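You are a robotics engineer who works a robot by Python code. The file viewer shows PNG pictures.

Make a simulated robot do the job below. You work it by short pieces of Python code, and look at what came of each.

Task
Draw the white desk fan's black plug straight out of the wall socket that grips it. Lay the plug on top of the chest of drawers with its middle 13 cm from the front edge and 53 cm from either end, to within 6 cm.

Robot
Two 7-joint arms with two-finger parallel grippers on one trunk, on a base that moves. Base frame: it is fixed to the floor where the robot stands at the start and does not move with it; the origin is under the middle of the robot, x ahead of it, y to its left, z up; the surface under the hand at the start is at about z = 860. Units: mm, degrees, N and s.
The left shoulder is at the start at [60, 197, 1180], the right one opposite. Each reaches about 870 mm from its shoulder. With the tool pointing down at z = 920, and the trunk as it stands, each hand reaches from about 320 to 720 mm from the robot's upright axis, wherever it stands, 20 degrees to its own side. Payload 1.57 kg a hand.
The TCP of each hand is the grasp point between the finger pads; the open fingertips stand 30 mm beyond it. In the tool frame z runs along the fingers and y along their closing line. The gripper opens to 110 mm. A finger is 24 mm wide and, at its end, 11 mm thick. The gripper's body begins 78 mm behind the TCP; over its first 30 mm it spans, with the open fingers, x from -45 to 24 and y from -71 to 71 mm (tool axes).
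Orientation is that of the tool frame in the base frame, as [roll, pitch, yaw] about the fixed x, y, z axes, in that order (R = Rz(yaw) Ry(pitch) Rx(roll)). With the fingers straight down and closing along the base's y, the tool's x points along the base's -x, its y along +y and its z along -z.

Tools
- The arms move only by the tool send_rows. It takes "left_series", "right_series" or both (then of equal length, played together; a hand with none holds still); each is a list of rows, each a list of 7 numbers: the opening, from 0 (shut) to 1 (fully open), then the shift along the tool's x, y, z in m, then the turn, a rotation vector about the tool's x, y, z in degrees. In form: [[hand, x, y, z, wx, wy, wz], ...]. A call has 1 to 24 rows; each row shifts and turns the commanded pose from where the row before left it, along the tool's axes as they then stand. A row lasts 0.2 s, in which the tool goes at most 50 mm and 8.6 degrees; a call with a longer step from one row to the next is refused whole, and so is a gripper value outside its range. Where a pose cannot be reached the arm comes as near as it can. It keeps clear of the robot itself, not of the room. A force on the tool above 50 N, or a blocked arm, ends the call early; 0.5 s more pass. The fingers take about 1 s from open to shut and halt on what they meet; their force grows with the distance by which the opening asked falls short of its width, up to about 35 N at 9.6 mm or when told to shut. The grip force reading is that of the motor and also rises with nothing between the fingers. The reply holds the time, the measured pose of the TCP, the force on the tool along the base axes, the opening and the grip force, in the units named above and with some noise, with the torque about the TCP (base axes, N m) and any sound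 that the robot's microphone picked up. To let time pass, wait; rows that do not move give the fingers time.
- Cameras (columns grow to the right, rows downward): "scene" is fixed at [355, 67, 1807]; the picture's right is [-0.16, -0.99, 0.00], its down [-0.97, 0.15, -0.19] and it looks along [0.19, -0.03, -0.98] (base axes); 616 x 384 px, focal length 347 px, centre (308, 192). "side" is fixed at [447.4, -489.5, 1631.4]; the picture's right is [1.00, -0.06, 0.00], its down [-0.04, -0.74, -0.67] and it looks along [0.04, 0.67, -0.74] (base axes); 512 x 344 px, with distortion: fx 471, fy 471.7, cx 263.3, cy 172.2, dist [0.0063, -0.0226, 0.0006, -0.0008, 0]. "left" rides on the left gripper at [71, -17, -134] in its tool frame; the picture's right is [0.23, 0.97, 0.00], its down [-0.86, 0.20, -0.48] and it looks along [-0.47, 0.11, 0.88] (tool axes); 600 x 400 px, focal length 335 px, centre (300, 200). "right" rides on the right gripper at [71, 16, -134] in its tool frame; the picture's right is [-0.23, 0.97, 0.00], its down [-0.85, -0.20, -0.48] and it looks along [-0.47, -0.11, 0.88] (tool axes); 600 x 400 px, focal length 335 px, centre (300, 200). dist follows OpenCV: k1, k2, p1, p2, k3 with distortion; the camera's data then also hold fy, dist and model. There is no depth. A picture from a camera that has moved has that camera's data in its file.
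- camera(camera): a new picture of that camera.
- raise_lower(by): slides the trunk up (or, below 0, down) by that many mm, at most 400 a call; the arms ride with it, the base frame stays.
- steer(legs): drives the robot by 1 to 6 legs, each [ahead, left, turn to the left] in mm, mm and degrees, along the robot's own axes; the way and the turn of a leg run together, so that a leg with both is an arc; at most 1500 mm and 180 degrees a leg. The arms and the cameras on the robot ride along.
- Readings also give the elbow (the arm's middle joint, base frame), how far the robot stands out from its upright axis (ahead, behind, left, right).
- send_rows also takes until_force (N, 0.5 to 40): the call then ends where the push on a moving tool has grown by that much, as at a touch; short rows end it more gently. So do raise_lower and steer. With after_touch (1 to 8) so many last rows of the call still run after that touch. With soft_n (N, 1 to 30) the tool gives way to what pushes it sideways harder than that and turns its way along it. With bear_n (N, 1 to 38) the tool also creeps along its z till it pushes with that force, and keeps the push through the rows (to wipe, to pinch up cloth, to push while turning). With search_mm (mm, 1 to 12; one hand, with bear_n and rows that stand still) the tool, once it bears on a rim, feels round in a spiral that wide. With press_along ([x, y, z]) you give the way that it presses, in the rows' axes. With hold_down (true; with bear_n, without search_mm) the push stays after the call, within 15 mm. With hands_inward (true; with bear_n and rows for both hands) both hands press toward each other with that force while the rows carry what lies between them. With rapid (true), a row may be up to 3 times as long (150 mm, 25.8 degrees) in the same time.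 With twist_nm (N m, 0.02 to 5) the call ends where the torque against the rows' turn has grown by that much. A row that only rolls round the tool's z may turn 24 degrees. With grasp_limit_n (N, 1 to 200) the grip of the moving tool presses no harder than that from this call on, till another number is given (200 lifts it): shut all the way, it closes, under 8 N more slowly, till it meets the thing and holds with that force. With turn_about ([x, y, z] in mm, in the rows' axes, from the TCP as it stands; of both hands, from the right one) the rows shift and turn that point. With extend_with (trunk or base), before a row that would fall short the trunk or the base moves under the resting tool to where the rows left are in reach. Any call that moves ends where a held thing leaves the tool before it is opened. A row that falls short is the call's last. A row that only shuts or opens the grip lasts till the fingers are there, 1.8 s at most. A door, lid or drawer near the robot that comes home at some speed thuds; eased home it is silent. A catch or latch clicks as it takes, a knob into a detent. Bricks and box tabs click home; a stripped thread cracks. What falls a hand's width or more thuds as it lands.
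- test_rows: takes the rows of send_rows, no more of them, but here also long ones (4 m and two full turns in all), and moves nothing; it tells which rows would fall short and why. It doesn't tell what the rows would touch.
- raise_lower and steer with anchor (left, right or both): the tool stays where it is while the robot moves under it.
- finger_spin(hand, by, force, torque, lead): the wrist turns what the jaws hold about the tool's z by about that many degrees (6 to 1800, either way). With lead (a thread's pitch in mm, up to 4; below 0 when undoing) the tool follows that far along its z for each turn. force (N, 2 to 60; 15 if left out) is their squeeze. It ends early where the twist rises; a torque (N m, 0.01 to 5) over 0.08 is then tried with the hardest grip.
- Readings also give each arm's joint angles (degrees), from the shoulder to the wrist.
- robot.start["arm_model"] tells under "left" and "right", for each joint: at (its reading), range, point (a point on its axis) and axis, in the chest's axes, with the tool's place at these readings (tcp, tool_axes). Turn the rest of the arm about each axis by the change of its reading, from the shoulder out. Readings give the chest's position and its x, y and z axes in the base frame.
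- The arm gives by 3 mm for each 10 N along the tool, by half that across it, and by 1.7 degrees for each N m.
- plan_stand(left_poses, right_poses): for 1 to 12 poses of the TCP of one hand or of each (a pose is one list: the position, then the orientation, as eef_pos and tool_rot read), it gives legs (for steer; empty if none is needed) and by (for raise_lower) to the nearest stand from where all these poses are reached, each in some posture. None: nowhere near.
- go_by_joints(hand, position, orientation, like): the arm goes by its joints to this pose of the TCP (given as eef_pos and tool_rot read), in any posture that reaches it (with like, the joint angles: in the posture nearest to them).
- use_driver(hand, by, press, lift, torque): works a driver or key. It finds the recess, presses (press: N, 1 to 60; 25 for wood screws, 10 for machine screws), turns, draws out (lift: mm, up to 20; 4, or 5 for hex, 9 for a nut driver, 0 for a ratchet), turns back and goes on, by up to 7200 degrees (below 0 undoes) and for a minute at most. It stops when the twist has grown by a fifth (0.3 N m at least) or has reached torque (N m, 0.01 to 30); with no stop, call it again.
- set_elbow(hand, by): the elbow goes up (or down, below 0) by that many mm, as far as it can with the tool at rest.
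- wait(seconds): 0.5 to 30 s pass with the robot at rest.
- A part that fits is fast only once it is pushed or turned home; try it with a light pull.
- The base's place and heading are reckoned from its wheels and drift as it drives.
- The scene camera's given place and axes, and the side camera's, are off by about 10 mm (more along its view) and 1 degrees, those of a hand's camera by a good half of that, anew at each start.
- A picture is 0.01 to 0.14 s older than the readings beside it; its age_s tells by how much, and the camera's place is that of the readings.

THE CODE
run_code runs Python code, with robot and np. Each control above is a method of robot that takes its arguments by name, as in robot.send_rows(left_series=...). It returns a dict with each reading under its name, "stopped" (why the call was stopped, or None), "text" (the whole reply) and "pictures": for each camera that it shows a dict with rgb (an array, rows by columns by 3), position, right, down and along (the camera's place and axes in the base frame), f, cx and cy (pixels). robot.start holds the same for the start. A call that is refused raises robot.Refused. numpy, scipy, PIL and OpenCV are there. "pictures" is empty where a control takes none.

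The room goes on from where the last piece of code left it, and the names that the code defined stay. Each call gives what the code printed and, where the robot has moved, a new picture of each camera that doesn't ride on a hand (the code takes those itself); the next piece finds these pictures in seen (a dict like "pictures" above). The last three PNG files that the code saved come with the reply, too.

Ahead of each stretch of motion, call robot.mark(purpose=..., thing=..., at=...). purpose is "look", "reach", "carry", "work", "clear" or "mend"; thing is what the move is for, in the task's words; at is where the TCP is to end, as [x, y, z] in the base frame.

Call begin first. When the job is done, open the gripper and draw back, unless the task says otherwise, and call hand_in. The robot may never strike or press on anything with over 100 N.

Request:
begin()

```text
The code runs in /workdir/runs/start0.
t: 0.0
left_eef_pos: [571.7, 160.8, 1110.9]
left_tool_rot: [180.0, 0.0, 180.0]
left_force: [-0.6, 0.2, -0.1]
left_wrist_torque: [0.01, -0.02, 0.0]
left_opening: 110.0
left_grip_force: 0.1
left_joint angles: [-3.7, 34.1, 0.4, 73.6, -0.3, 72.2, 4.2]
left_elbow: [262.7, 180.5, 1418.9]
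right_eef_pos: [350.3, -151.1, 1120.9]
right_tool_rot: [180.0, -0.1, 180.0]
right_force: [0.3, -0.3, -0.8]
right_wrist_torque: [-0.06, -0.03, 0.03]
right_opening: 109.9
right_grip_force: 0.0
right_joint angles: [-11.1, -5.3, -2.0, 125.9, -0.2, 59.4, 9.3]
right_elbow: [67.6, -195.8, 1494.7]
trunk travel left (down, up): [-675.0, 315.0]
robot x, y, heading: [4.3, 0.0, -0.2]
stands out: [615.0, 289.0, 268.0, 276.0]
chest position: [2.1, -0.0, 1179.2]
chest axes: [[1.0, 0.0, -0.002], [0.0, 1.0, 0.0], [0.002, 0.0, 1.0]]
at 0 s; pictures: scene, side
```

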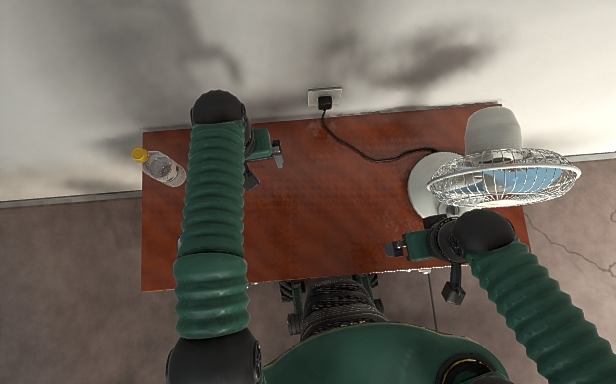

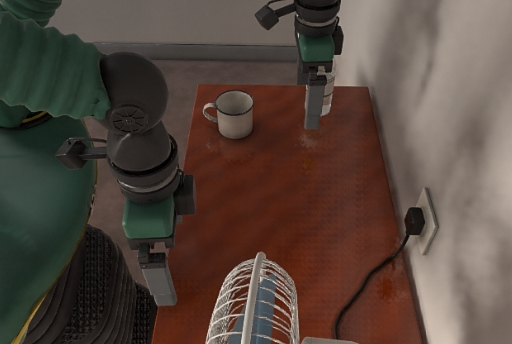

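```python
from PIL import Image
import numpy as np, cv2
print(robot.start.keys())
for k,v in robot.start['pictures'].items():
    print(k,{a:b for a,b in v.items() if a!='rgb'})
print(robot.start['arm_model'])
P={}
for c in ['scene','side','left','right']:
    r=robot.camera(camera=c)
    P[c]=r['pictures'][c]
    print(c,{a:b for a,b in P[c].items() if a!='rgb'})
def save(p,name,s=2,crop=None):
    im=Image.fromarray(np.asarray(p['rgb']).astype(np.uint8))
    if crop: im=im.crop(crop)
    im=im.resize((int(im.width*s),int(im.height*s)),Image.LANCZOS); im.save(name)
save(P['scene'],'a.png',2.5); save(P['left'],'b.png',2); save(P['right'],'c.png',2)
```

```text
dict_keys(['stopped', 'text', 't', 'left_eef_pos', 'left_tool_rot', 'left_force', 'left_wrist_torque', 'left_opening', 'left_grip_force', 'left_joint angles', 'left_elbow', 'right_eef_pos', 'right_tool_rot', 'right_force', 'right_wrist_torque', 'right_opening', 'right_grip_force', 'right_joint angles', 'right_elbow', 'trunk travel left (down, up)', 'robot x, y, heading', 'stands out', 'chest position', 'chest axes', 'pictures', 'arm_model'])
scene {'position': array([ 355.,   67., 1807.]), 'right': array([-0.1568, -0.9876,  0.    ]), 'down': array([-0.9699,  0.154 , -0.1886]), 'along': array([ 0.1863, -0.0296, -0.9821]), 'f': 346.9, 'cx': 308.0, 'cy': 192.0, 'age_s': 0.105}
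right {'position': array([ 278.1, -135.1, 1256.2]), 'right': array([0.2285, 0.9735, 0.0027]), 'down': array([ 0.8548, -0.2019,  0.478 ]), 'along': array([ 0.4659, -0.1068, -0.8783]), 'f': 335.1, 'cx': 300.0, 'cy': 200.0, 'age_s': 0.11}
left {'position': array([ 497.4,  145.8, 1245. ]), 'right': array([-2.274e-01,  9.738e-01, -3.000e-04]), 'down': array([0.856 , 0.2   , 0.4766]), 'along': array([ 0.4642,  0.1082, -0.8792]), 'f': 335.1, 'cx': 300.0, 'cy': 200.0, 'age_s': 0.097}
side {'position': array([ 447.4, -489.5, 1631.4]), 'right': array([ 0.9982, -0.0598,  0.    ]), 'down': array([-0.0446, -0.7434, -0.6673]), 'along': array([ 0.0399,  0.6661, -0.7448]), 'f': 471.0, 'cx': 263.3, 'cy': 172.2, 'fy': 471.7, 'dist': array([ 0.0063, -0.0226,  0.0006, -0.0008,  0.    ]), 'model': 'radial', 'age_s': 0.129}
{'left': {'at': [-3.73, 34.09, 0.45, 73.64, -0.27, 72.19, 4.18], 'range': [[-129.0, 129.0], [-18.0, 155.0], [-147.0, 147.0], [2.0, 147.0], [-164.0, 164.0], [-115.0, 115.0], [-172.0, 172.0]], 'point': [[57.9, 197.2, -98.9], [57.7, 197.2, 1.1], [109.6, 193.8, 78.4], [260.2, 183.7, 238.8], [365.1, 176.2, 242.7], [565.1, 161.5, 179.0], [565.3, 161.5, 109.0]], 'axis': [[-0.002, 0.0, 1.0], [0.0651, 0.9979, 0.0001], [-0.5577, 0.0365, -0.8292], [0.0716, 0.9974, -0.0043], [-0.9505, 0.0696, 0.3027], [0.073, 0.9973, 0.0002], [-0.0034, 0.0, 1.0]], 'slides': [False, False, False, False, False, False, False], 'tcp': [565.9, 161.5, -64.0], 'tool_axes': [[-1.0, 0.0002, -0.0034], [0.0002, 1.0, 0.0], [0.0034, 0.0, -1.0]]}, 'right': {'at': [-11.14, -5.34, -1.96, 125.88, -0.19, 59.4, 9.29], 'range': [[-129.0, 129.0], [-18.0, 155.0], [-147.0, 147.0], [2.0, 147.0], [-164.0, 164.0], [-115.0, 115.0], [-172.0, 172.0]], 'point': [[57.9, -197.2, -98.9], [57.7, -197.2, 1.1], [49.0, -198.8, 93.9], [63.6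, -197.1, 313.7], [165.6, -180.6, 294.1], [344.6, -151.3, 187.6], [344.8, -151.3, 117.6]], 'axis': [[0.002, 0.0, -1.0], [-0.1932, 0.9812, -0.0004], [-0.0932, -0.018, 0.9955], [-0.1597, 0.9872, 0.0028], [0.8509, 0.1391, -0.5065], [-0.1613, 0.9869, 0.0], [0.0029, 0.0004, -1.0]], 'slides': [False, False, False, False, False, False, False], 'tcp': [345.3, -151.2, -55.4], 'tool_axes': [[-1.0, 0.0001, -0.0029], [0.0001, 1.0, 0.0004], [0.0029, 0.0004, -1.0]]}}
scene {'position': array([ 355.,   67., 1807.]), 'right': array([-0.1568, -0.9876,  0.    ]), 'down': array([-0.9699,  0.154 , -0.1886]), 'along': array([ 0.1863, -0.0296, -0.9821]), 'f': 346.9, 'cx': 308.0, 'cy': 192.0, 'age_s': 0.105}
side {'position': array([ 447.4, -489.5, 1631.4]), 'right': array([ 0.9982, -0.0598,  0.    ]), 'down': array([-0.0446, -0.7434, -0.6673]), 'along': array([ 0.0399,  0.6661, -0.7448]), 'f': 471.0, 'cx': 263.3, 'cy': 172.2, 'fy': 471.7, 'dist': array([ 0.0063, -0.0226,  0.0006, -0.0008,  0.    ]), 'model': 'radial', 'age_s': 0.129}
left {'position': array([ 497.4,  145.8, 1245. ]), 'right': array([-2.274e-01,  9.738e-01, -3.000e-04]), 'down': array([0.856 , 0.2   , 0.4766]), 'along': array([ 0.4642,  0.1082, -0.8792]), 'f': 335.1, 'cx': 300.0, 'cy': 200.0, 'age_s': 0.097}
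right {'position': array([ 278.1, -135.1, 1256.2]), 'right': array([0.2285, 0.9735, 0.0027]), 'down': array([ 0.8548, -0.2019,  0.478 ]), 'along': array([ 0.4659, -0.1068, -0.8783]), 'f': 335.1, 'cx': 300.0, 'cy': 200.0, 'age_s': 0.11}
at 0 s; pictures: a.png, b.png, c.png
```

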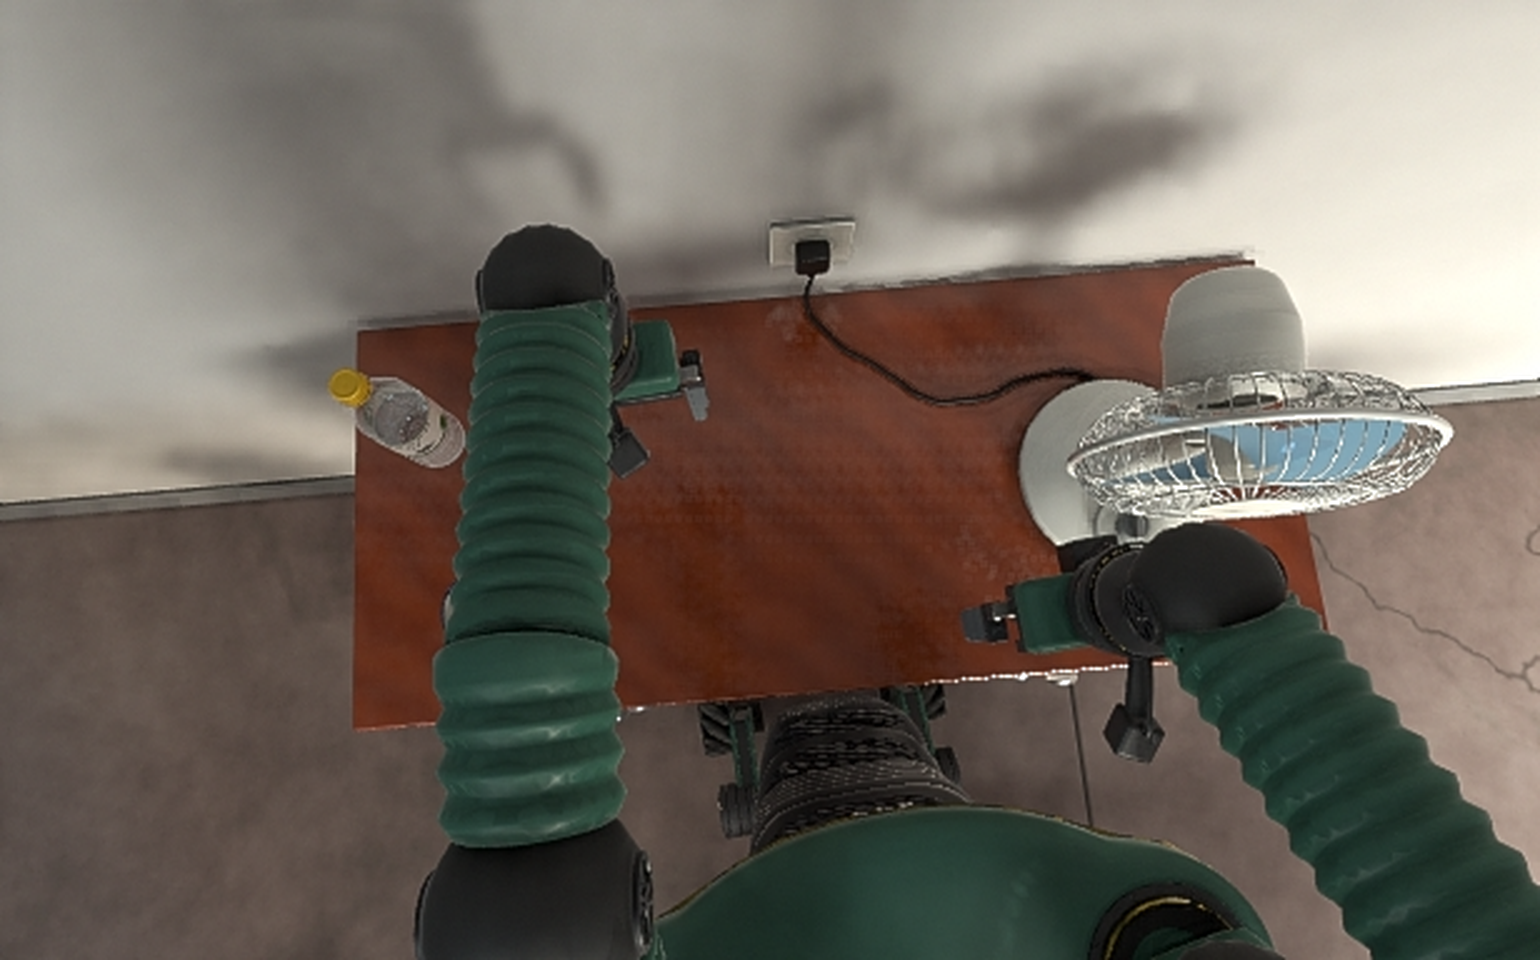

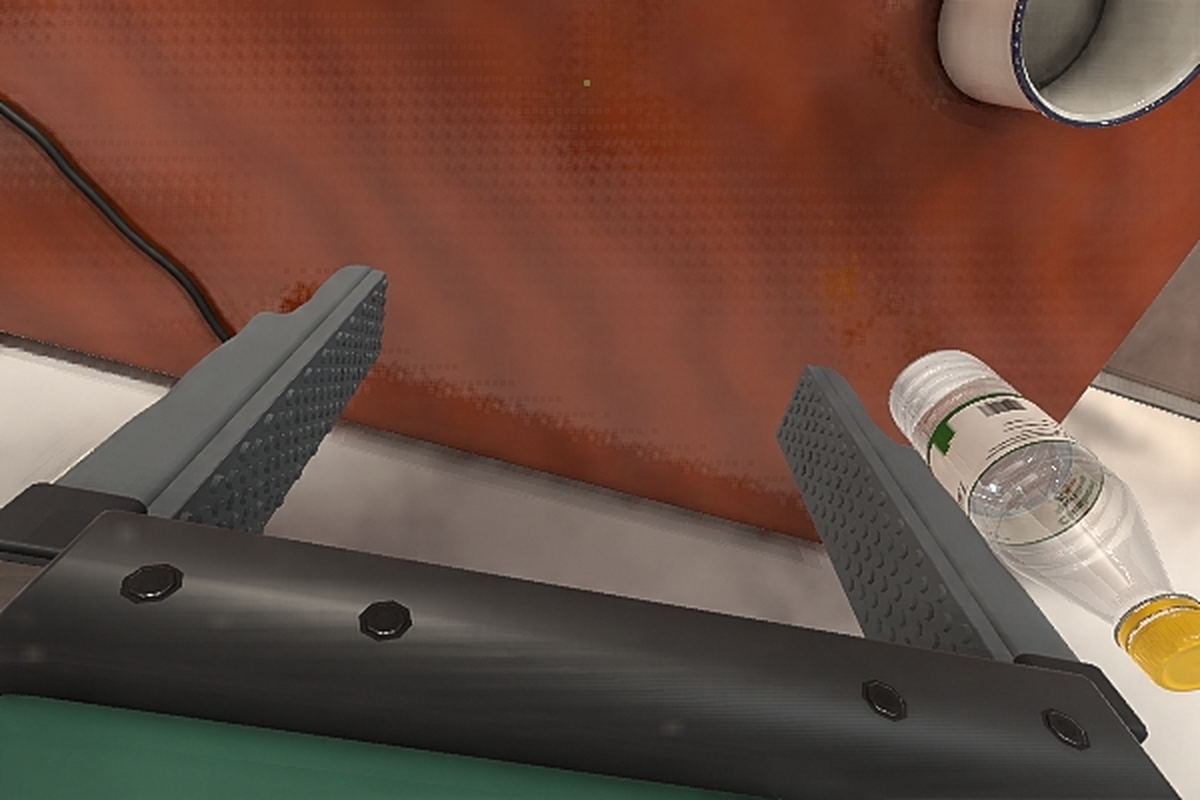

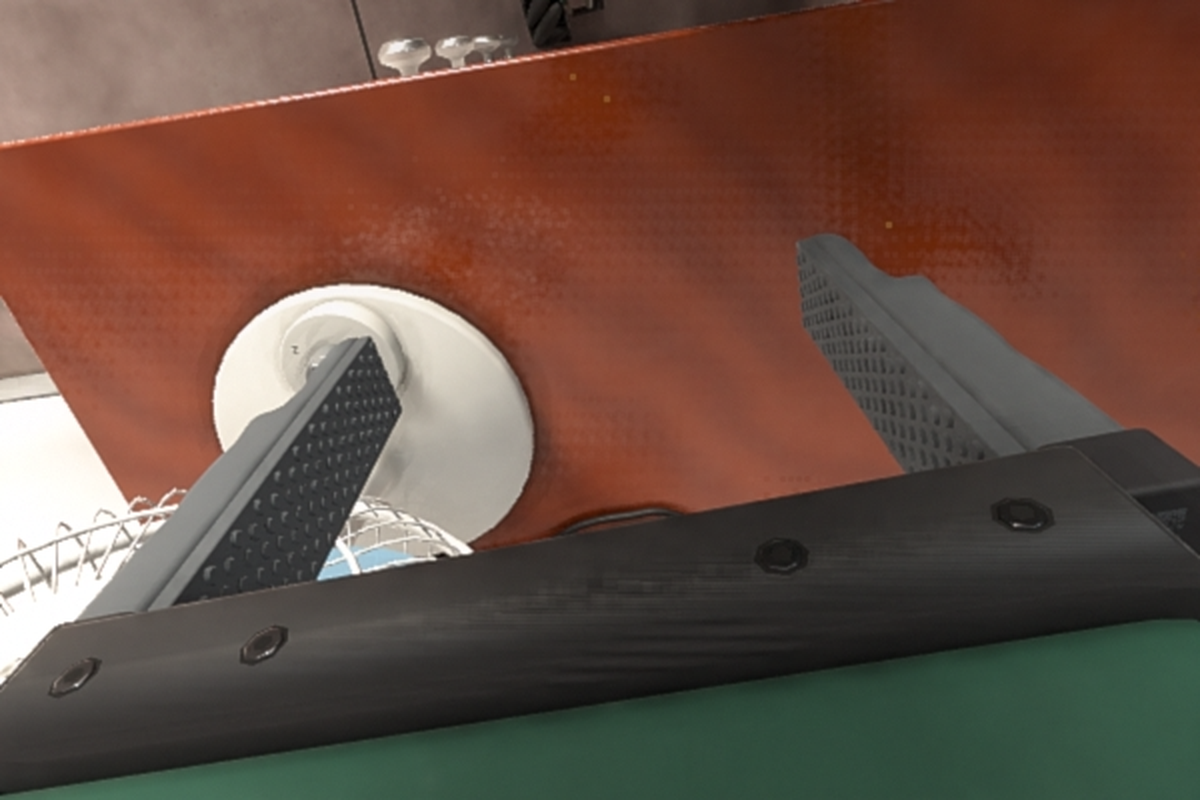

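```python
save(P['scene'],'a.png',12,(295,75,365,135)); save(P['side'],'b.png',8,(375,170,465,290)); save(P['side'],'c.png',3)
```

```text
at 0 s; pictures: a.png, b.png, c.png
```

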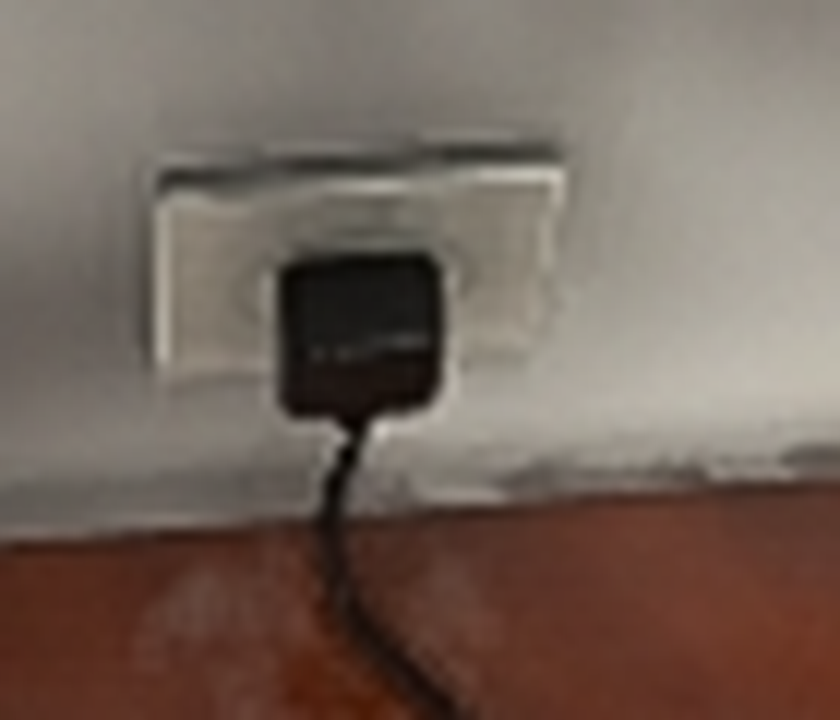

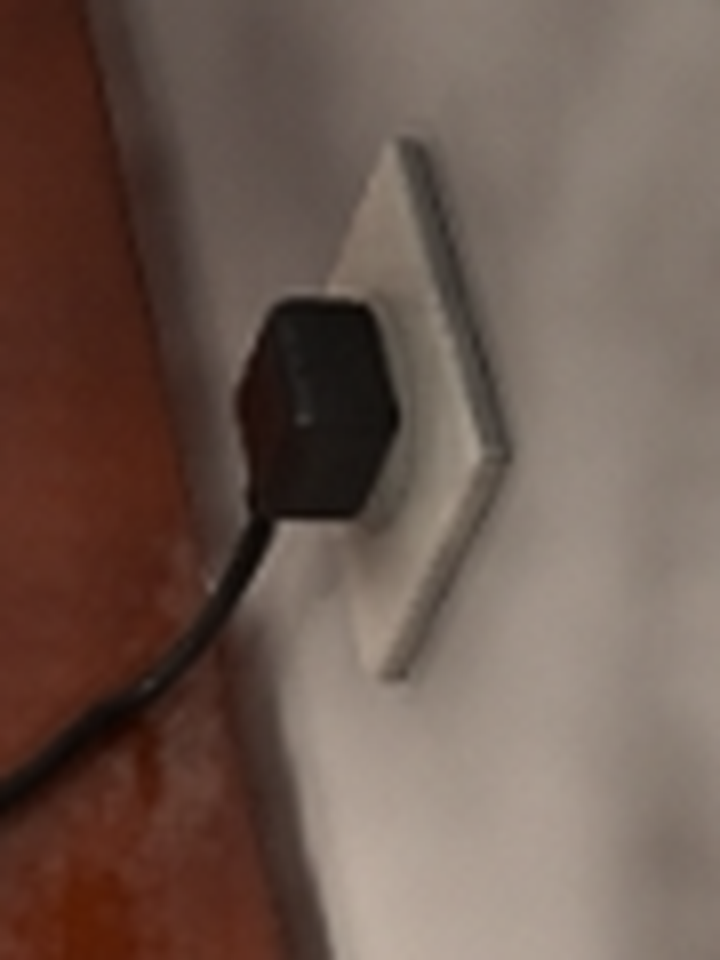

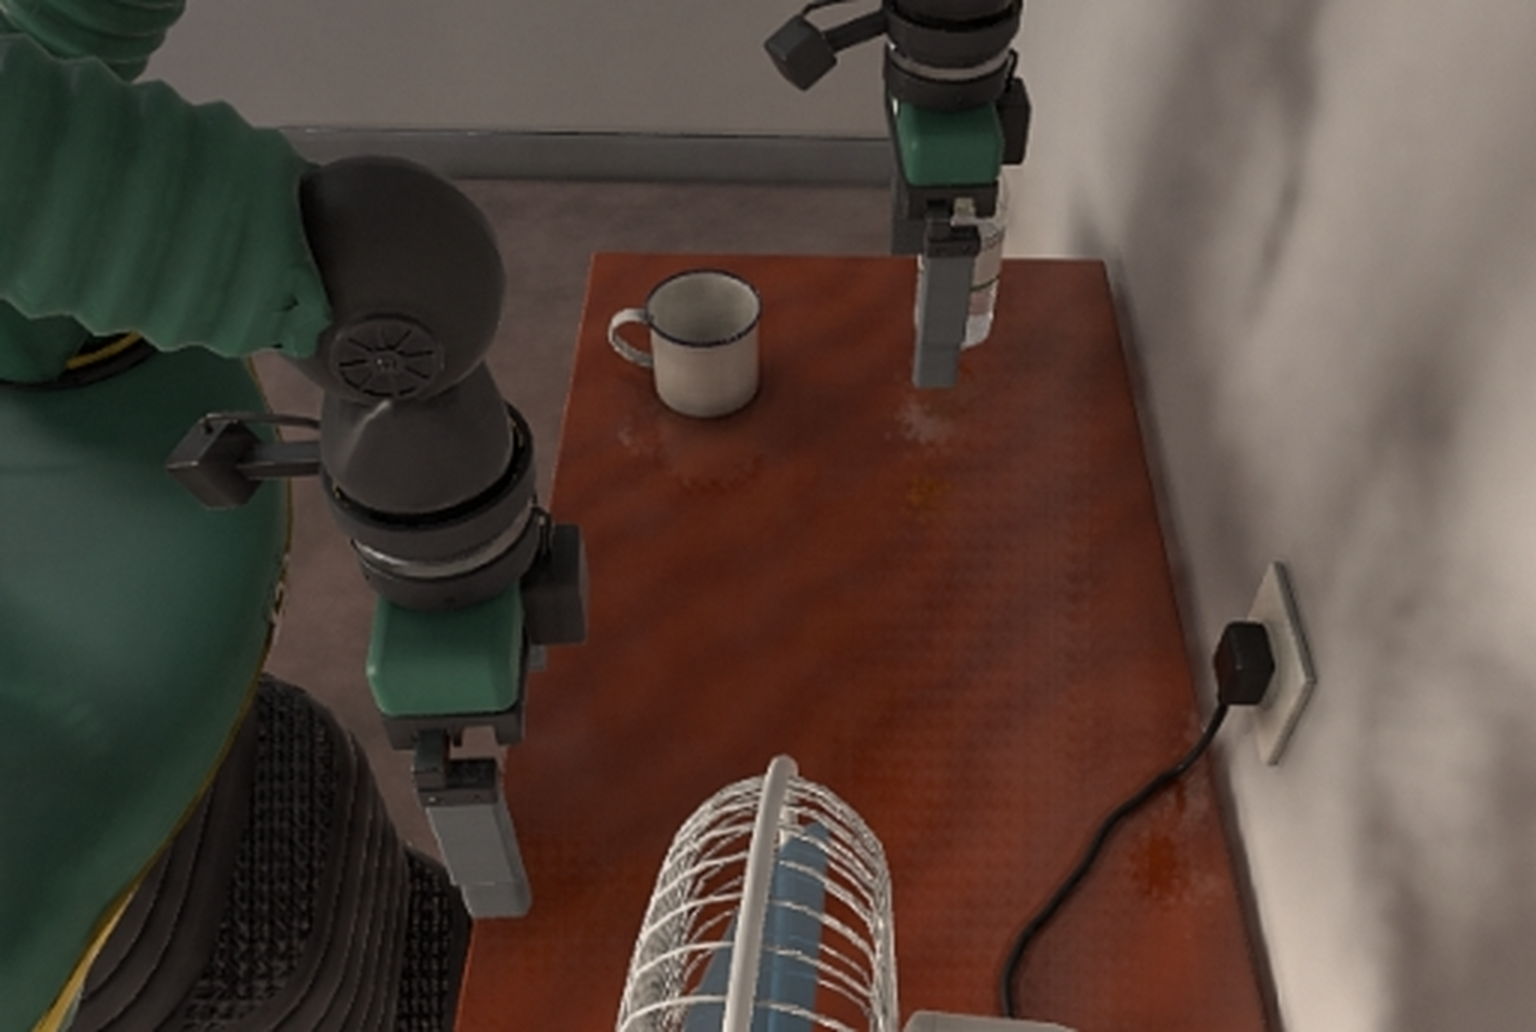

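```python
def ray(p,u,v):
    fx=p['f']; fy=p.get('fy',fx)
    if 'dist' in p:
        K=np.array([[fx,0,p['cx']],[0,fy,p['cy']],[0,0,1]])
        x,y=cv2.undistortPoints(np.array([[[u,v]]],float),K,np.array(p['dist'])).ravel()
    else:
        x=(u-p['cx'])/fx; y=(v-p['cy'])/fy
    d=x*np.array(p['right'])+y*np.array(p['down'])+np.array(p['along'])
    return np.array(p['position'],float), d/np.linalg.norm(d)
def onz(p,u,v,z):
    o,d=ray(p,u,v); return o+d*(z-o[2])/d[2]
def tri(*obs):
    A=np.zeros((3,3)); b=np.zeros(3); R=[ray(*o) for o in obs]
    for o,d in R:
        M=np.eye(3)-np.outer(d,d); A+=M; b+=M@o
    X=np.linalg.solve(A,b)
    return X.round(1),[round(float(np.linalg.norm(np.cross(X-o,d))),1) for o,d in R]
def proj(p,X):
    d=np.array(X,float)-p['position']; z=d@p['along']
    return np.array([p['cx']+p['f']*(d@p['right'])/z, p['cy']+p.get('fy',p['f'])*(d@p['down'])/z])
S=P['scene'];D=P['side']
s=lambda x,y:(S,295+x/12,75+y/12)
d=lambda x,y:(D,375+x/8,170+y/8)
print('plate TL',tri(s(160,195),d(395,142)))
print('plate TR',tri(s(562,170),d(485,455)))
print('plate BR',tri(s(545,355),d(378,678)))
print('plug top-front L',tri(s(285,357),d(278,303)))
print('plug top-front R',tri(s(442,340),d(305,422)))
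print('plug top-back L',tri(s(280,262),d(365,300)))
print('plug top-back R',tri(s(440,252),d(400,420)))
print('plug bot-front R',tri(s(438,412),d(265,515)))
print('cord exit',tri(s(355,425),d(262,515)))
print('chest FL',tri((S,353/2.5,730/2.5),(D,594/3,254/3)))
print('chest BL',tri((S,358/2.5,332/2.5),(D,1104/3,261/3)))
for z in (850,860,870):
    print(z,'FL',onz(S,353/2.5,730/2.5,z).round(),'BL',onz(S,358/2.5,332/2.5,z).round(),'BR',onz(S,1253/2.5,261/2.5,z).round(),'R edge',onz(S,1326/2.5,625/2.5,z).round(),'front',onz(S,1160/2.5,665/2.5,z).round())
    print('  side FL',onz(D,594/3,254/3,z).round(),'BL',onz(D,1104/3,261/3,z).round(),'front',onz(D,457/3,1020/3,z).round(),'back',onz(D,1270/3,1020/3,z).round())
    Rr=P['right'];L=P['left']
    print('  right cam front',onz(Rr,0,147/2,z).round(),onz(Rr,440,1,z).round(),'end',onz(Rr,1,300/2,z).round(),onz(Rr,127/2,497/2,z).round())
    print('  left cam back',onz(L,0,332/2,z).round(),onz(L,820/2,542/2,z).round(),'end',onz(L,600,240/2,z).round(),onz(L,1063/2,425/2,z).round())
```

```text
plate TL (array([ 749.5,    3.4, 1023.3]), [0.7, 0.7])
plate TR (array([ 742.3,  -77.9, 1025. ]), [0.2, 0.2])
plate BR (array([738.7, -80.7, 948.2]), [1.3, 1.3])
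plug top-front L (array([723.5, -18.6, 998.1]), [0.3, 0.3])
plug top-front R (array([ 720.2,  -51.1, 1000.9]), [0.3, 0.3])
plug top-back L (array([ 741.9,  -20.7, 1000.9]), [0.9, 0.9])
plug top-back R (array([ 738.4,  -53.6, 1003.5]), [0.2, 0.2])
plug bot-front R (array([718.7, -52.1, 968.9]), [0.0, 0.0])
cord exit (array([728. , -36.8, 946. ]), [0.5, 0.5])
chest FL (array([337.6, 511. , 866.8]), [1.2, 1.2])
chest BL (array([778.5, 477.1, 864.7]), [0.5, 0.5])
850 FL [338. 519. 850.] BL [784. 483. 850.] BR [ 707. -566.  850.] R edge [ 283. -534.  850.] front [ 270. -346.  850.]
  side FL [334. 533. 850.] BL [785. 496. 850.] front [ 280. -158.  850.] back [ 737. -186.  850.]
  right cam front [ 255. -480.  850.] [297.  12. 850.] end [ 335. -538.  850.] [ 493. -547.  850.]
  left cam back [ 745. -188.  850.] [787. 384. 850.] end [520. 517. 850.] [653. 507. 850.]
860 FL [339. 514. 860.] BL [780. 479. 860.] BR [ 704. -560.  860.] R edge [ 284. -528.  860.] front [ 271. -341.  860.]
  side FL [335. 520. 860.] BL [781. 483. 860.] front [ 282. -163.  860.] back [ 733. -190.  860.]
  right cam front [ 255. -472.  860.] [296.   8. 860.] end [ 334. -528.  860.] [ 487. -537.  860.]
  left cam back [ 739. -180.  860.] [780. 378. 860.] end [519. 507. 860.] [649. 498. 860.]
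870 FL [339. 510. 870.] BL [776. 475. 870.] BR [ 700. -553.  870.] R edge [ 284. -522.  870.] front [ 271. -337.  870.]
  side FL [337. 507. 870.] BL [777. 471. 870.] front [ 284. -167.  870.] back [ 729. -194.  870.]
  right cam front [ 256. -463.  870.] [296.   5. 870.] end [ 333. -519.  870.] [ 482. -527.  870.]
  left cam back [ 732. -171.  870.] [772. 372. 870.] end [519. 498. 870.] [645. 489. 870.]
at 0 s; pictures: none, as the robot has not moved
```

```python
from scipy.spatial.transform import Rotation as Rot, Slerp
cord=[(808,285),(812,320),(850,355),(900,385),(945,402),(990,396),(1030,380),(1070,374),(1092,380)]
C=np.array([onz(S,u/2.5,v/2.5,863) for u,v in cord]); print(C.round(), np.linalg.norm(np.diff(C,axis=0),axis=1).sum())
print('fan rim left',tri((S,1070/2.5,467/2.5),(D,782/3,757/3)))
print('fan base left',onz(S,1020/2.5,465/2.5,865).round())
print('mug',onz(D,708/3,385/3,860).round(),'bottle',onz(S,440/2.5,443/2.5,860).round())
def Rtool(tilt,yaw):
    # tilt: degrees below level; yaw: heading of the fingers; camera on the underside
    t=np.radians(tilt); a=np.radians(yaw)
    z=np.array([np.cos(t)*np.cos(a),np.cos(t)*np.sin(a),-np.sin(t)])
    y=np.array([-np.sin(a),np.cos(a),0.]); x=np.cross(y,z)
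    return np.column_stack([x,y,z])
def Rof(r,h='left'): return Rot.from_euler('xyz',r[h+'_tool_rot'],degrees=True).as_matrix()
def rows_from(p0,R0,poses):
    rows=[];p=np.array(p0,float);R=R0
    for (g,p1,R1) in poses:
        dp=R.T@(np.array(p1,float)-p)/1000; w=Rot.from_matrix(R.T@R1).as_rotvec(degrees=True)
        rows.append([float(g),*map(float,dp),*map(float,w)]); p=np.array(p1,float);R=R1
    return rows
def path(p0,R0,p1,R1,n,g0,g1,via=None,ease=True):
    sl=Slerp([0,1],Rot.from_matrix([R0,R1])); out=[]
    p0=np.array(p0,float);p1=np.array(p1,float)
    for i in range(1,n+1):
        u=i/n
        if ease: u=0.5*u+0.5*(3*u*u-2*u**3)
        p=(1-u)*p0+u*p1 if via is None else (1-u)**2*p0+2*u*(1-u)*np.array(via,float)+u*u*p1
        out.append((g0+(g1-g0)*u,p,sl(min(u,1)).as_matrix()))
    return out
st=robot.start
p0=np.array(st['left_eef_pos']);R0=Rof(st)
for tilt in (30,45,55):
    Rg=Rtool(tilt,-4.5); n=np.array([np.cos(np.radians(-4.5)),np.sin(np.radians(-4.5)),0])
    plug=np.array([730,-36,985.]); g=plug-22*Rg[:,2]
    poses=[(1,g-70*Rg[:,2],Rg),(1,g,Rg),(1,g-60*n,Rg),(1,[420,-10,900],Rtool(tilt,-30))]
    print(tilt,robot.test_rows(left_series=rows_from(p0,R0,poses))['text'])
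```

```text
[[ 754.  -41.  863.]
 [ 711.  -38.  863.]
 [ 663.  -74.  863.]
 [ 619. -124.  863.]
 [ 592. -170.  863.]
 [ 591. -222.  863.]
 [ 602. -271.  863.]
 [ 602. -317.  863.]
 [ 591. -340.  863.]] 396.7914088983638
fan rim left (array([ 458.3, -184.8, 1146.1]), [4.3, 4.3])
fan base left [ 507. -238.  865.]
mug [432. 345. 860.] bottle [634. 397. 860.]
30 left hand would fall short: row 4 (row 4: joint 5 at its end (1 is at the shoulder); short by 117.0 mm and 11.0 degrees; another posture of the arm reaches the last pose; with extend_with the robot looks for a place from which the rows are in reach)
45 every row is in reach
55 every row is in reach
at 0 s; pictures: scene, side
```

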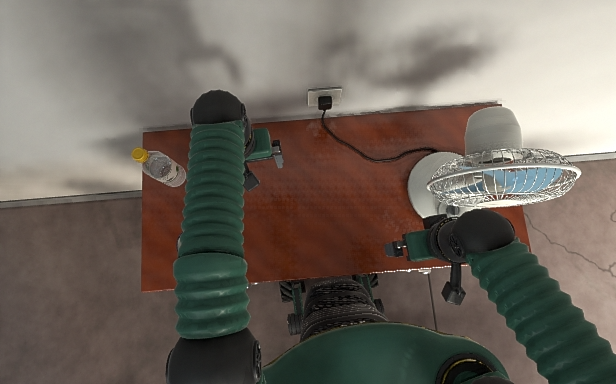

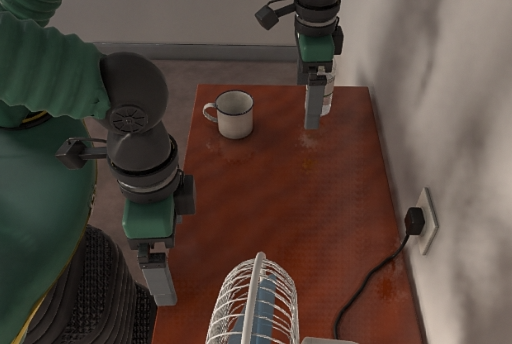

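```python
Rg=Rtool(45,-4.5)
pre=plug-105*Rg[:,2]
poses=path(p0,R0,pre,Rg,9,1,0.65)
rows=rows_from(p0,R0,poses)
robot.mark(purpose='reach',thing="the fan's black plug",at=pre.round().tolist())
r=robot.send_rows(left_series=rows); print(r['text'])
L1=robot.camera(camera='left')['pictures']['left']; save(L1,'b.png',2)
print({a:b for a,b in L1.items() if a!='rgb'}, proj(L1,plug))
```

```text
t: 4.3
left_eef_pos: [652.5, -31.7, 1061.1]
left_tool_rot: [179.8, 44.9, 175.3]
left_force: [1.1, 0.5, 0.0]
left_wrist_torque: [-0.04, 0.0, 0.0]
left_opening: 71.3
left_grip_force: 0.0
left_joint angles: [-28.0, 36.5, -1.2, 94.2, -66.9, 16.7, 82.7]
left_elbow: [249.5, 100.7, 1405.3]
right_eef_pos: [349.9, -152.0, 1120.3]
right_tool_rot: [179.9, -0.1, 180.0]
right_force: [0.6, -0.8, -0.3]
right_wrist_torque: [-0.01, 0.0, -0.01]
right_opening: 109.9
right_grip_force: 0.0
right_joint angles: [-11.1, -5.2, -2.0, 125.9, -0.2, 59.3, 9.3]
right_elbow: [67.6, -195.8, 1494.7]
left joints allow a turn about the tool's z of: [260.0, 0.0]
trunk travel left (down, up): [-675.0, 315.0]
robot x, y, heading: [4.3, 0.0, -0.2]
stands out: [685.0, 290.0, 287.0, 277.0]
chest position: [1.5, -0.1, 1178.1]
chest axes: [[1.0, 0.0, -0.0018], [0.0, 1.0, 0.0007], [0.0018, -0.0007, 1.0]]
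{'position': array([ 504.7,  -34.7, 1105.8]), 'right': array([-0.0833,  0.9841, -0.1571]), 'down': array([0.2825, 0.1745, 0.9433]), 'along': array([ 0.9557,  0.0342, -0.2925]), 'f': 335.1, 'cx': 300.0, 'cy': 200.0, 'age_s': 0.121} [298.57040581 132.43379003]
at 4 s; pictures: scene, side, b.png
```

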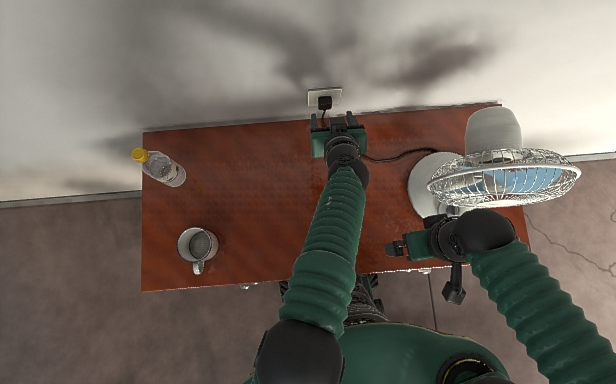

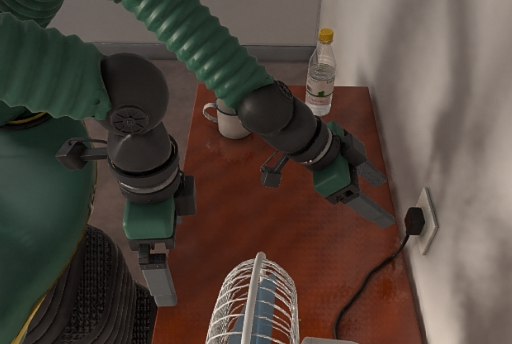

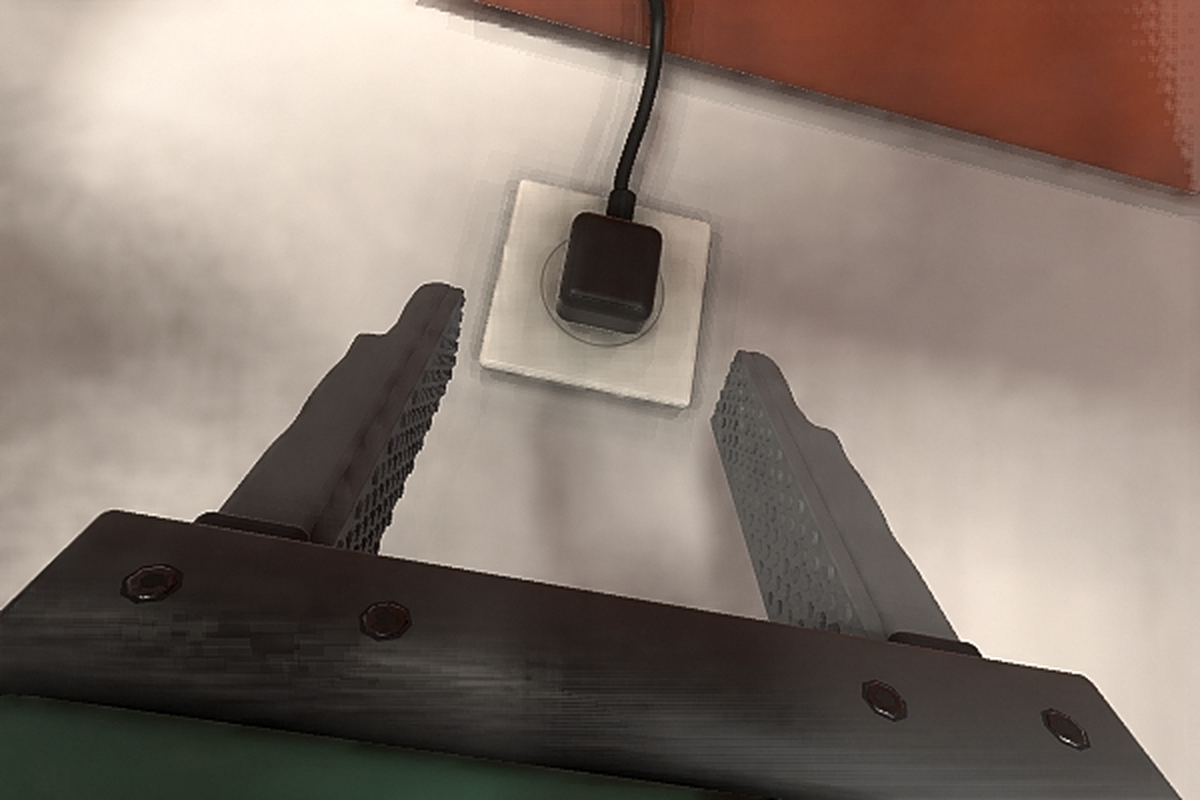

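```python
D1=seen['side'];S1=seen['scene']
save(L1,'a.png',7,(225,70,375,220)); save(D1,'b.png',8,(335,150,455,270)); save(S1,'c.png',12,(295,75,375,150))
print(r['left_eef_pos'],pre)
Rn=Rof(r);pn=np.array(r['left_eef_pos'])
for sy in (-1,1):
  for sx in (-1,1):
    for yy in (35.6,46.6):
      X=pn+Rn@np.array([12*sx,sy*yy,30])
      print(sy,sx,yy,X.round(1),'side',((proj(D1,X)-[335,150])*8).round(),'scene',((proj(S1,X)-[295,75])*12).round(),'left',(proj(L1,X)*2).round())
```

```text
[652.5, -31.7, 1061.1] [ 655.98266427  -30.17470934 1059.24621202]
-1 -1 35.6 [ 679.3  -69.5 1048.2] side [501. 525.] scene [588. 415.] left [454. 359.]
-1 -1 46.6 [ 678.4  -80.5 1048.2] side [511. 572.] scene [644. 411.] left [413. 351.]
-1 1 35.6 [ 662.3  -68.1 1031.3] side [395. 575.] scene [587. 531.] left [466. 276.]
-1 1 46.6 [ 661.4  -79.1 1031.3] side [404. 622.] scene [643. 527.] left [423. 267.]
1 -1 35.6 [ 684.9    1.5 1048.4] side [442. 243.] scene [223. 441.] left [704. 411.]
1 -1 46.6 [ 685.8   12.4 1048.4] side [433. 203.] scene [166. 445.] left [741. 418.]
1 1 35.6 [ 668.     2.9 1031.5] side [344. 296.] scene [228. 557.] left [731. 335.]
1 1 46.6 [ 668.8   13.8 1031.5] side [336. 255.] scene [173. 561.] left [770. 343.]
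at 4 s; pictures: a.png, b.png, c.png
```

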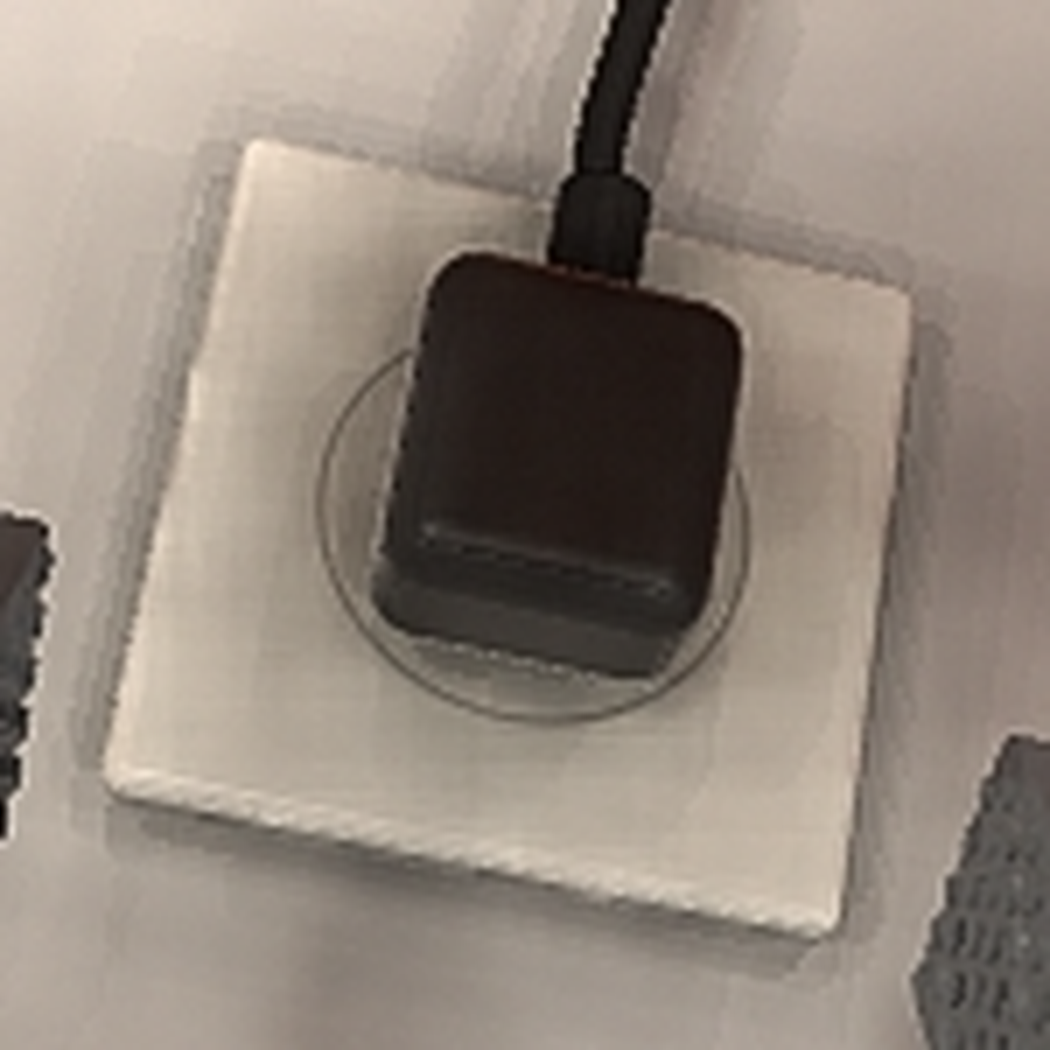

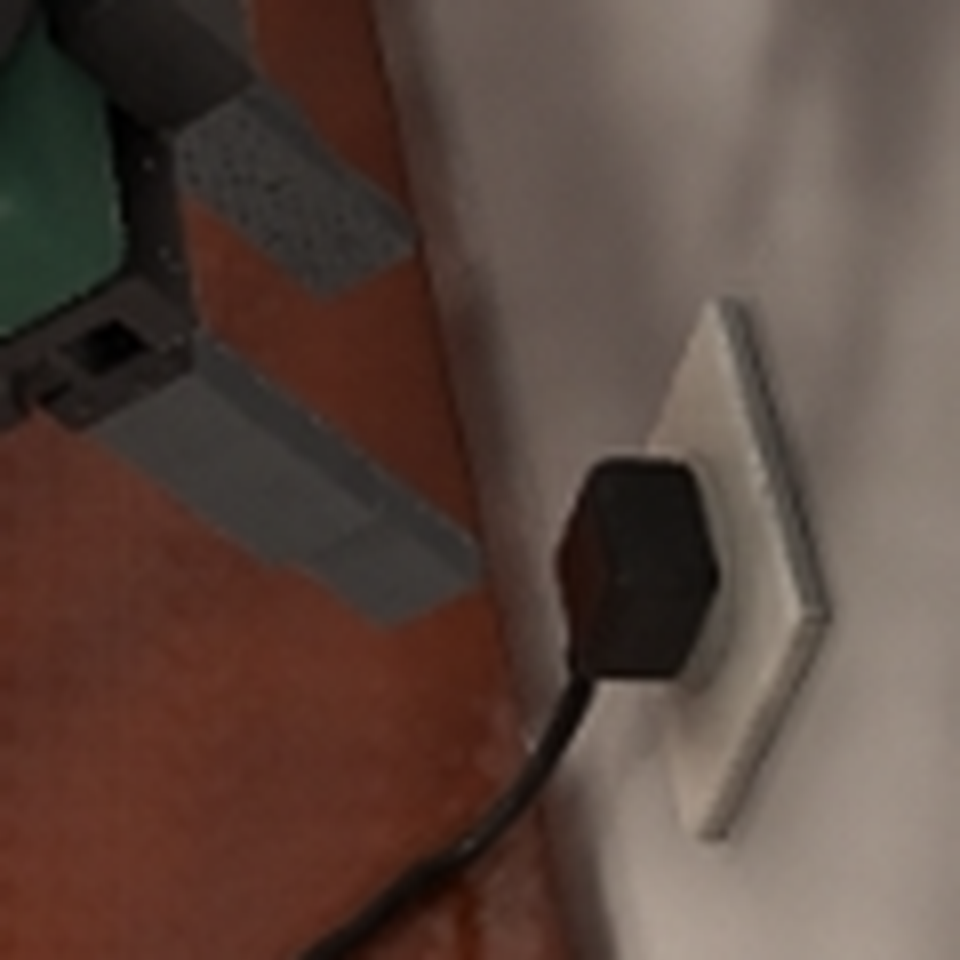

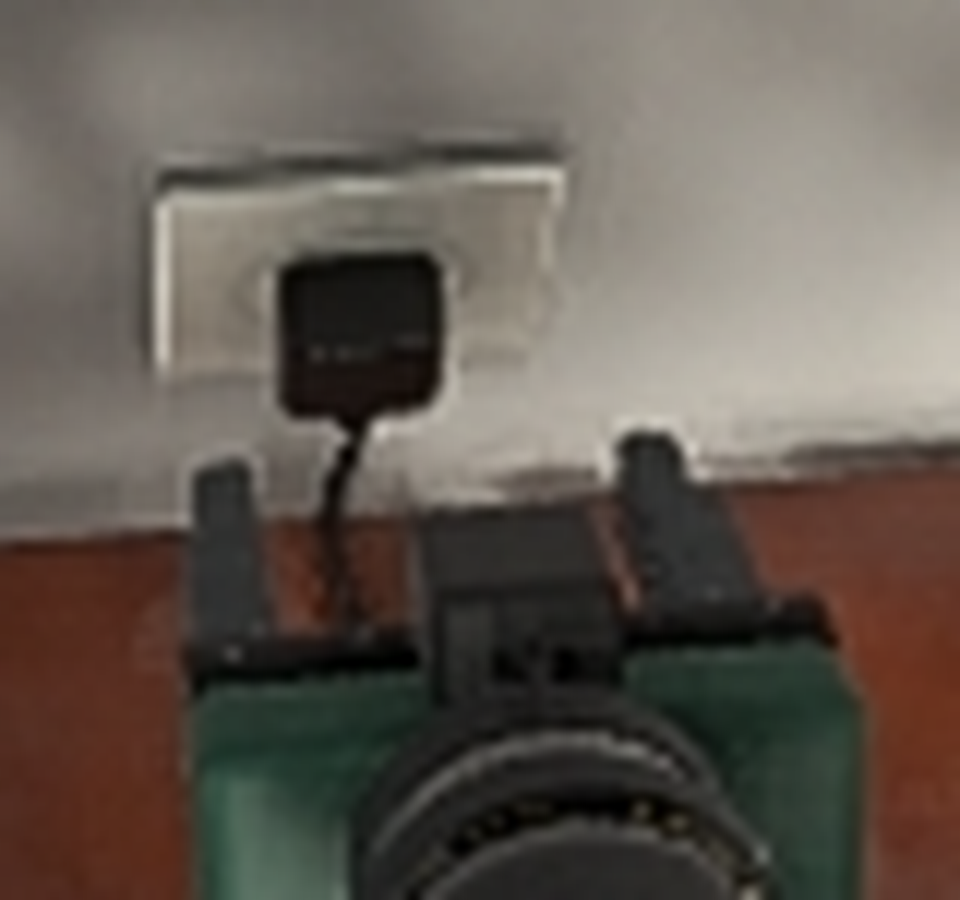

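```python
s=lambda x,y:(S1,295+(x-31)/12,75+(y-17)/12)
d=lambda x,y:(D1,335+(x+22)/8,150+(y-7)/8)
l=lambda x,y:(L1,225+x/7-1.5,70+y/7-5)
pts={}
pts['plTL']=tri(s(160,195),d(715,302),l(838,925))
pts['plTR']=tri(s(562,170),d(805,615),l(105,780))
pts['plBR']=tri(s(545,355),d(698,838),l(250,138))
pts['plBL']=tri(s(163,378),l(912,292))
pts['tfL']=tri(s(282,357),d(595,460),l(708,605))
pts['tfR']=tri(s(444,340),d(620,582),l(385,540))
pts['tbL']=tri(s(280,262),d(688,460),l(668,685))
pts['tbR']=tri(s(442,252),d(722,580),l(365,622))
pts['bfR']=tri(s(440,412),d(578,678),l(437,243))
pts['bfL']=tri(s(283,422),l(750,308))
for k,v in pts.items(): print(k,v)
n=np.array([np.cos(np.radians(-4.5)),np.sin(np.radians(-4.5)),0]); t=np.array([-n[1],n[0],0])
for k,v in pts.items(): print(k,round(v[0]@n,1),round(v[0]@t,1),v[0][2])
def onplane(p,u,v,n,c):
    o,dd=ray(p,u,v); return o+dd*(c-o@n)/(dd@n)
cpl=np.mean([pts[k][0]@n for k in('plTL','plTR','plBR','plBL')]); print(cpl)
for nm,(x,y),off in [('TL',(838,925),0),('TR',(105,780),0),('BR',(250,138),0),('BL',(912,292),0),('circle',(533,525),0),('ftop',(546,575),22),('fbot',(594,275),22),('fR',(410,400),20),('fL',(730,455),20),('sleeve end',(603,180),12)]:
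    X=onplane(*l(x,y),n,cpl-off); print(nm,round(X@t,1),X[2].round(1))
```

```text
plTL (array([ 756.4,    8.2, 1019.8]), [0.7, 0.7, 0.4])
plTR (array([ 748.9,  -74.1, 1021.2]), [1.1, 0.4, 1.3])
plBR (array([747. , -75.3, 940. ]), [1.1, 1.8, 0.8])
plBL (array([755.9,   8. , 936.7]), [0.9, 0.9])
tfL (array([729.6, -13.8, 995.8]), [1.4, 0.6, 1.1])
tfR (array([725.8, -47.5, 997.8]), [1.5, 0.6, 1.5])
tbL (array([749.2, -15.9, 997.3]), [0.6, 0.8, 0.6])
tbR (array([745.5, -49.6, 998.9]), [0.7, 0.5, 1.1])
bfR (array([725. , -48.2, 963.3]), [1.3, 0.8, 1.5])
bfL (array([731. , -14.3, 959.4]), [0.5, 0.5])
plTL 753.4 67.5 1019.8
plTR 752.4 -15.1 1021.2
plBR 750.6 -16.5 940.0
plBL 752.9 67.3 936.7
tfL 728.4 43.5 995.8
tfR 727.3 9.6 997.8
tbL 748.1 42.9 997.3
tbR 747.1 9.0 998.9
bfR 726.5 8.8 963.3
bfL 729.9 43.1 959.4
752.344368721736
TL 67.0 1020.5
TR -16.4 1021.1
BR -16.6 937.8
BL 66.2 937.5
circle 24.9 979.8
ftop 25.4 996.4
fbot 25.0 959.7
fR 7.9 978.6
fL 43.3 976.6
sleeve end 25.0 940.6
at 4 s; pictures: none, as the robot has not moved
```

```python
G=719.8*n+25.5*t+np.array([0,0,992.2])
pn=np.array(r['left_eef_pos']);Rn=Rof(r)
near=G-14*Rg[:,2]
robot.mark(purpose='reach',thing="the fan's black plug",at=G.round().tolist())
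r=robot.send_rows(left_series=rows_from(pn,Rn,path(pn,Rn,near,Rg,5,0.65,0.54))); print(r['text'],near)
L2=robot.camera(camera='left')['pictures']['left']; save(L2,'a.png',2)
D2=robot.camera(camera='side')['pictures']['side']; save(D2,'b.png',8,(345,160,465,280))
```

```text
t: 6.0
left_eef_pos: [710.0, -29.1, 1002.7]
left_tool_rot: [179.9, 44.9, 175.5]
left_force: [0.1, -1.1, 0.0]
left_wrist_torque: [0.03, -0.02, 0.02]
left_opening: 59.4
left_grip_force: 0.0
left_joint angles: [-23.9, 50.7, 0.1, 79.5, -65.1, 15.2, 78.3]
left_elbow: [298.7, 91.7, 1349.6]
right_eef_pos: [349.8, -152.1, 1120.4]
right_tool_rot: [179.9, -0.1, 180.0]
right_force: [-0.3, 0.2, 0.7]
right_wrist_torque: [0.01, 0.0, -0.02]
right_opening: 109.9
right_grip_force: 0.0
right_joint angles: [-11.2, -5.2, -2.0, 125.9, -0.2, 59.3, 9.3]
right_elbow: [67.6, -195.8, 1494.7]
left joints allow a turn about the tool's z of: [260.0, -40.0]
trunk travel left (down, up): [-675.0, 315.0]
robot x, y, heading: [4.3, 0.0, -0.2]
stands out: [743.0, 289.0, 285.0, 277.0]
chest position: [1.7, -0.3, 1178.1]
chest axes: [[1.0, 0.0, -0.002], [0.0, 1.0, 0.0008], [0.002, -0.0008, 1.0]] [ 709.71282566  -30.27675967 1002.09949494]
at 6 s; pictures: scene, side, a.png, b.png
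```

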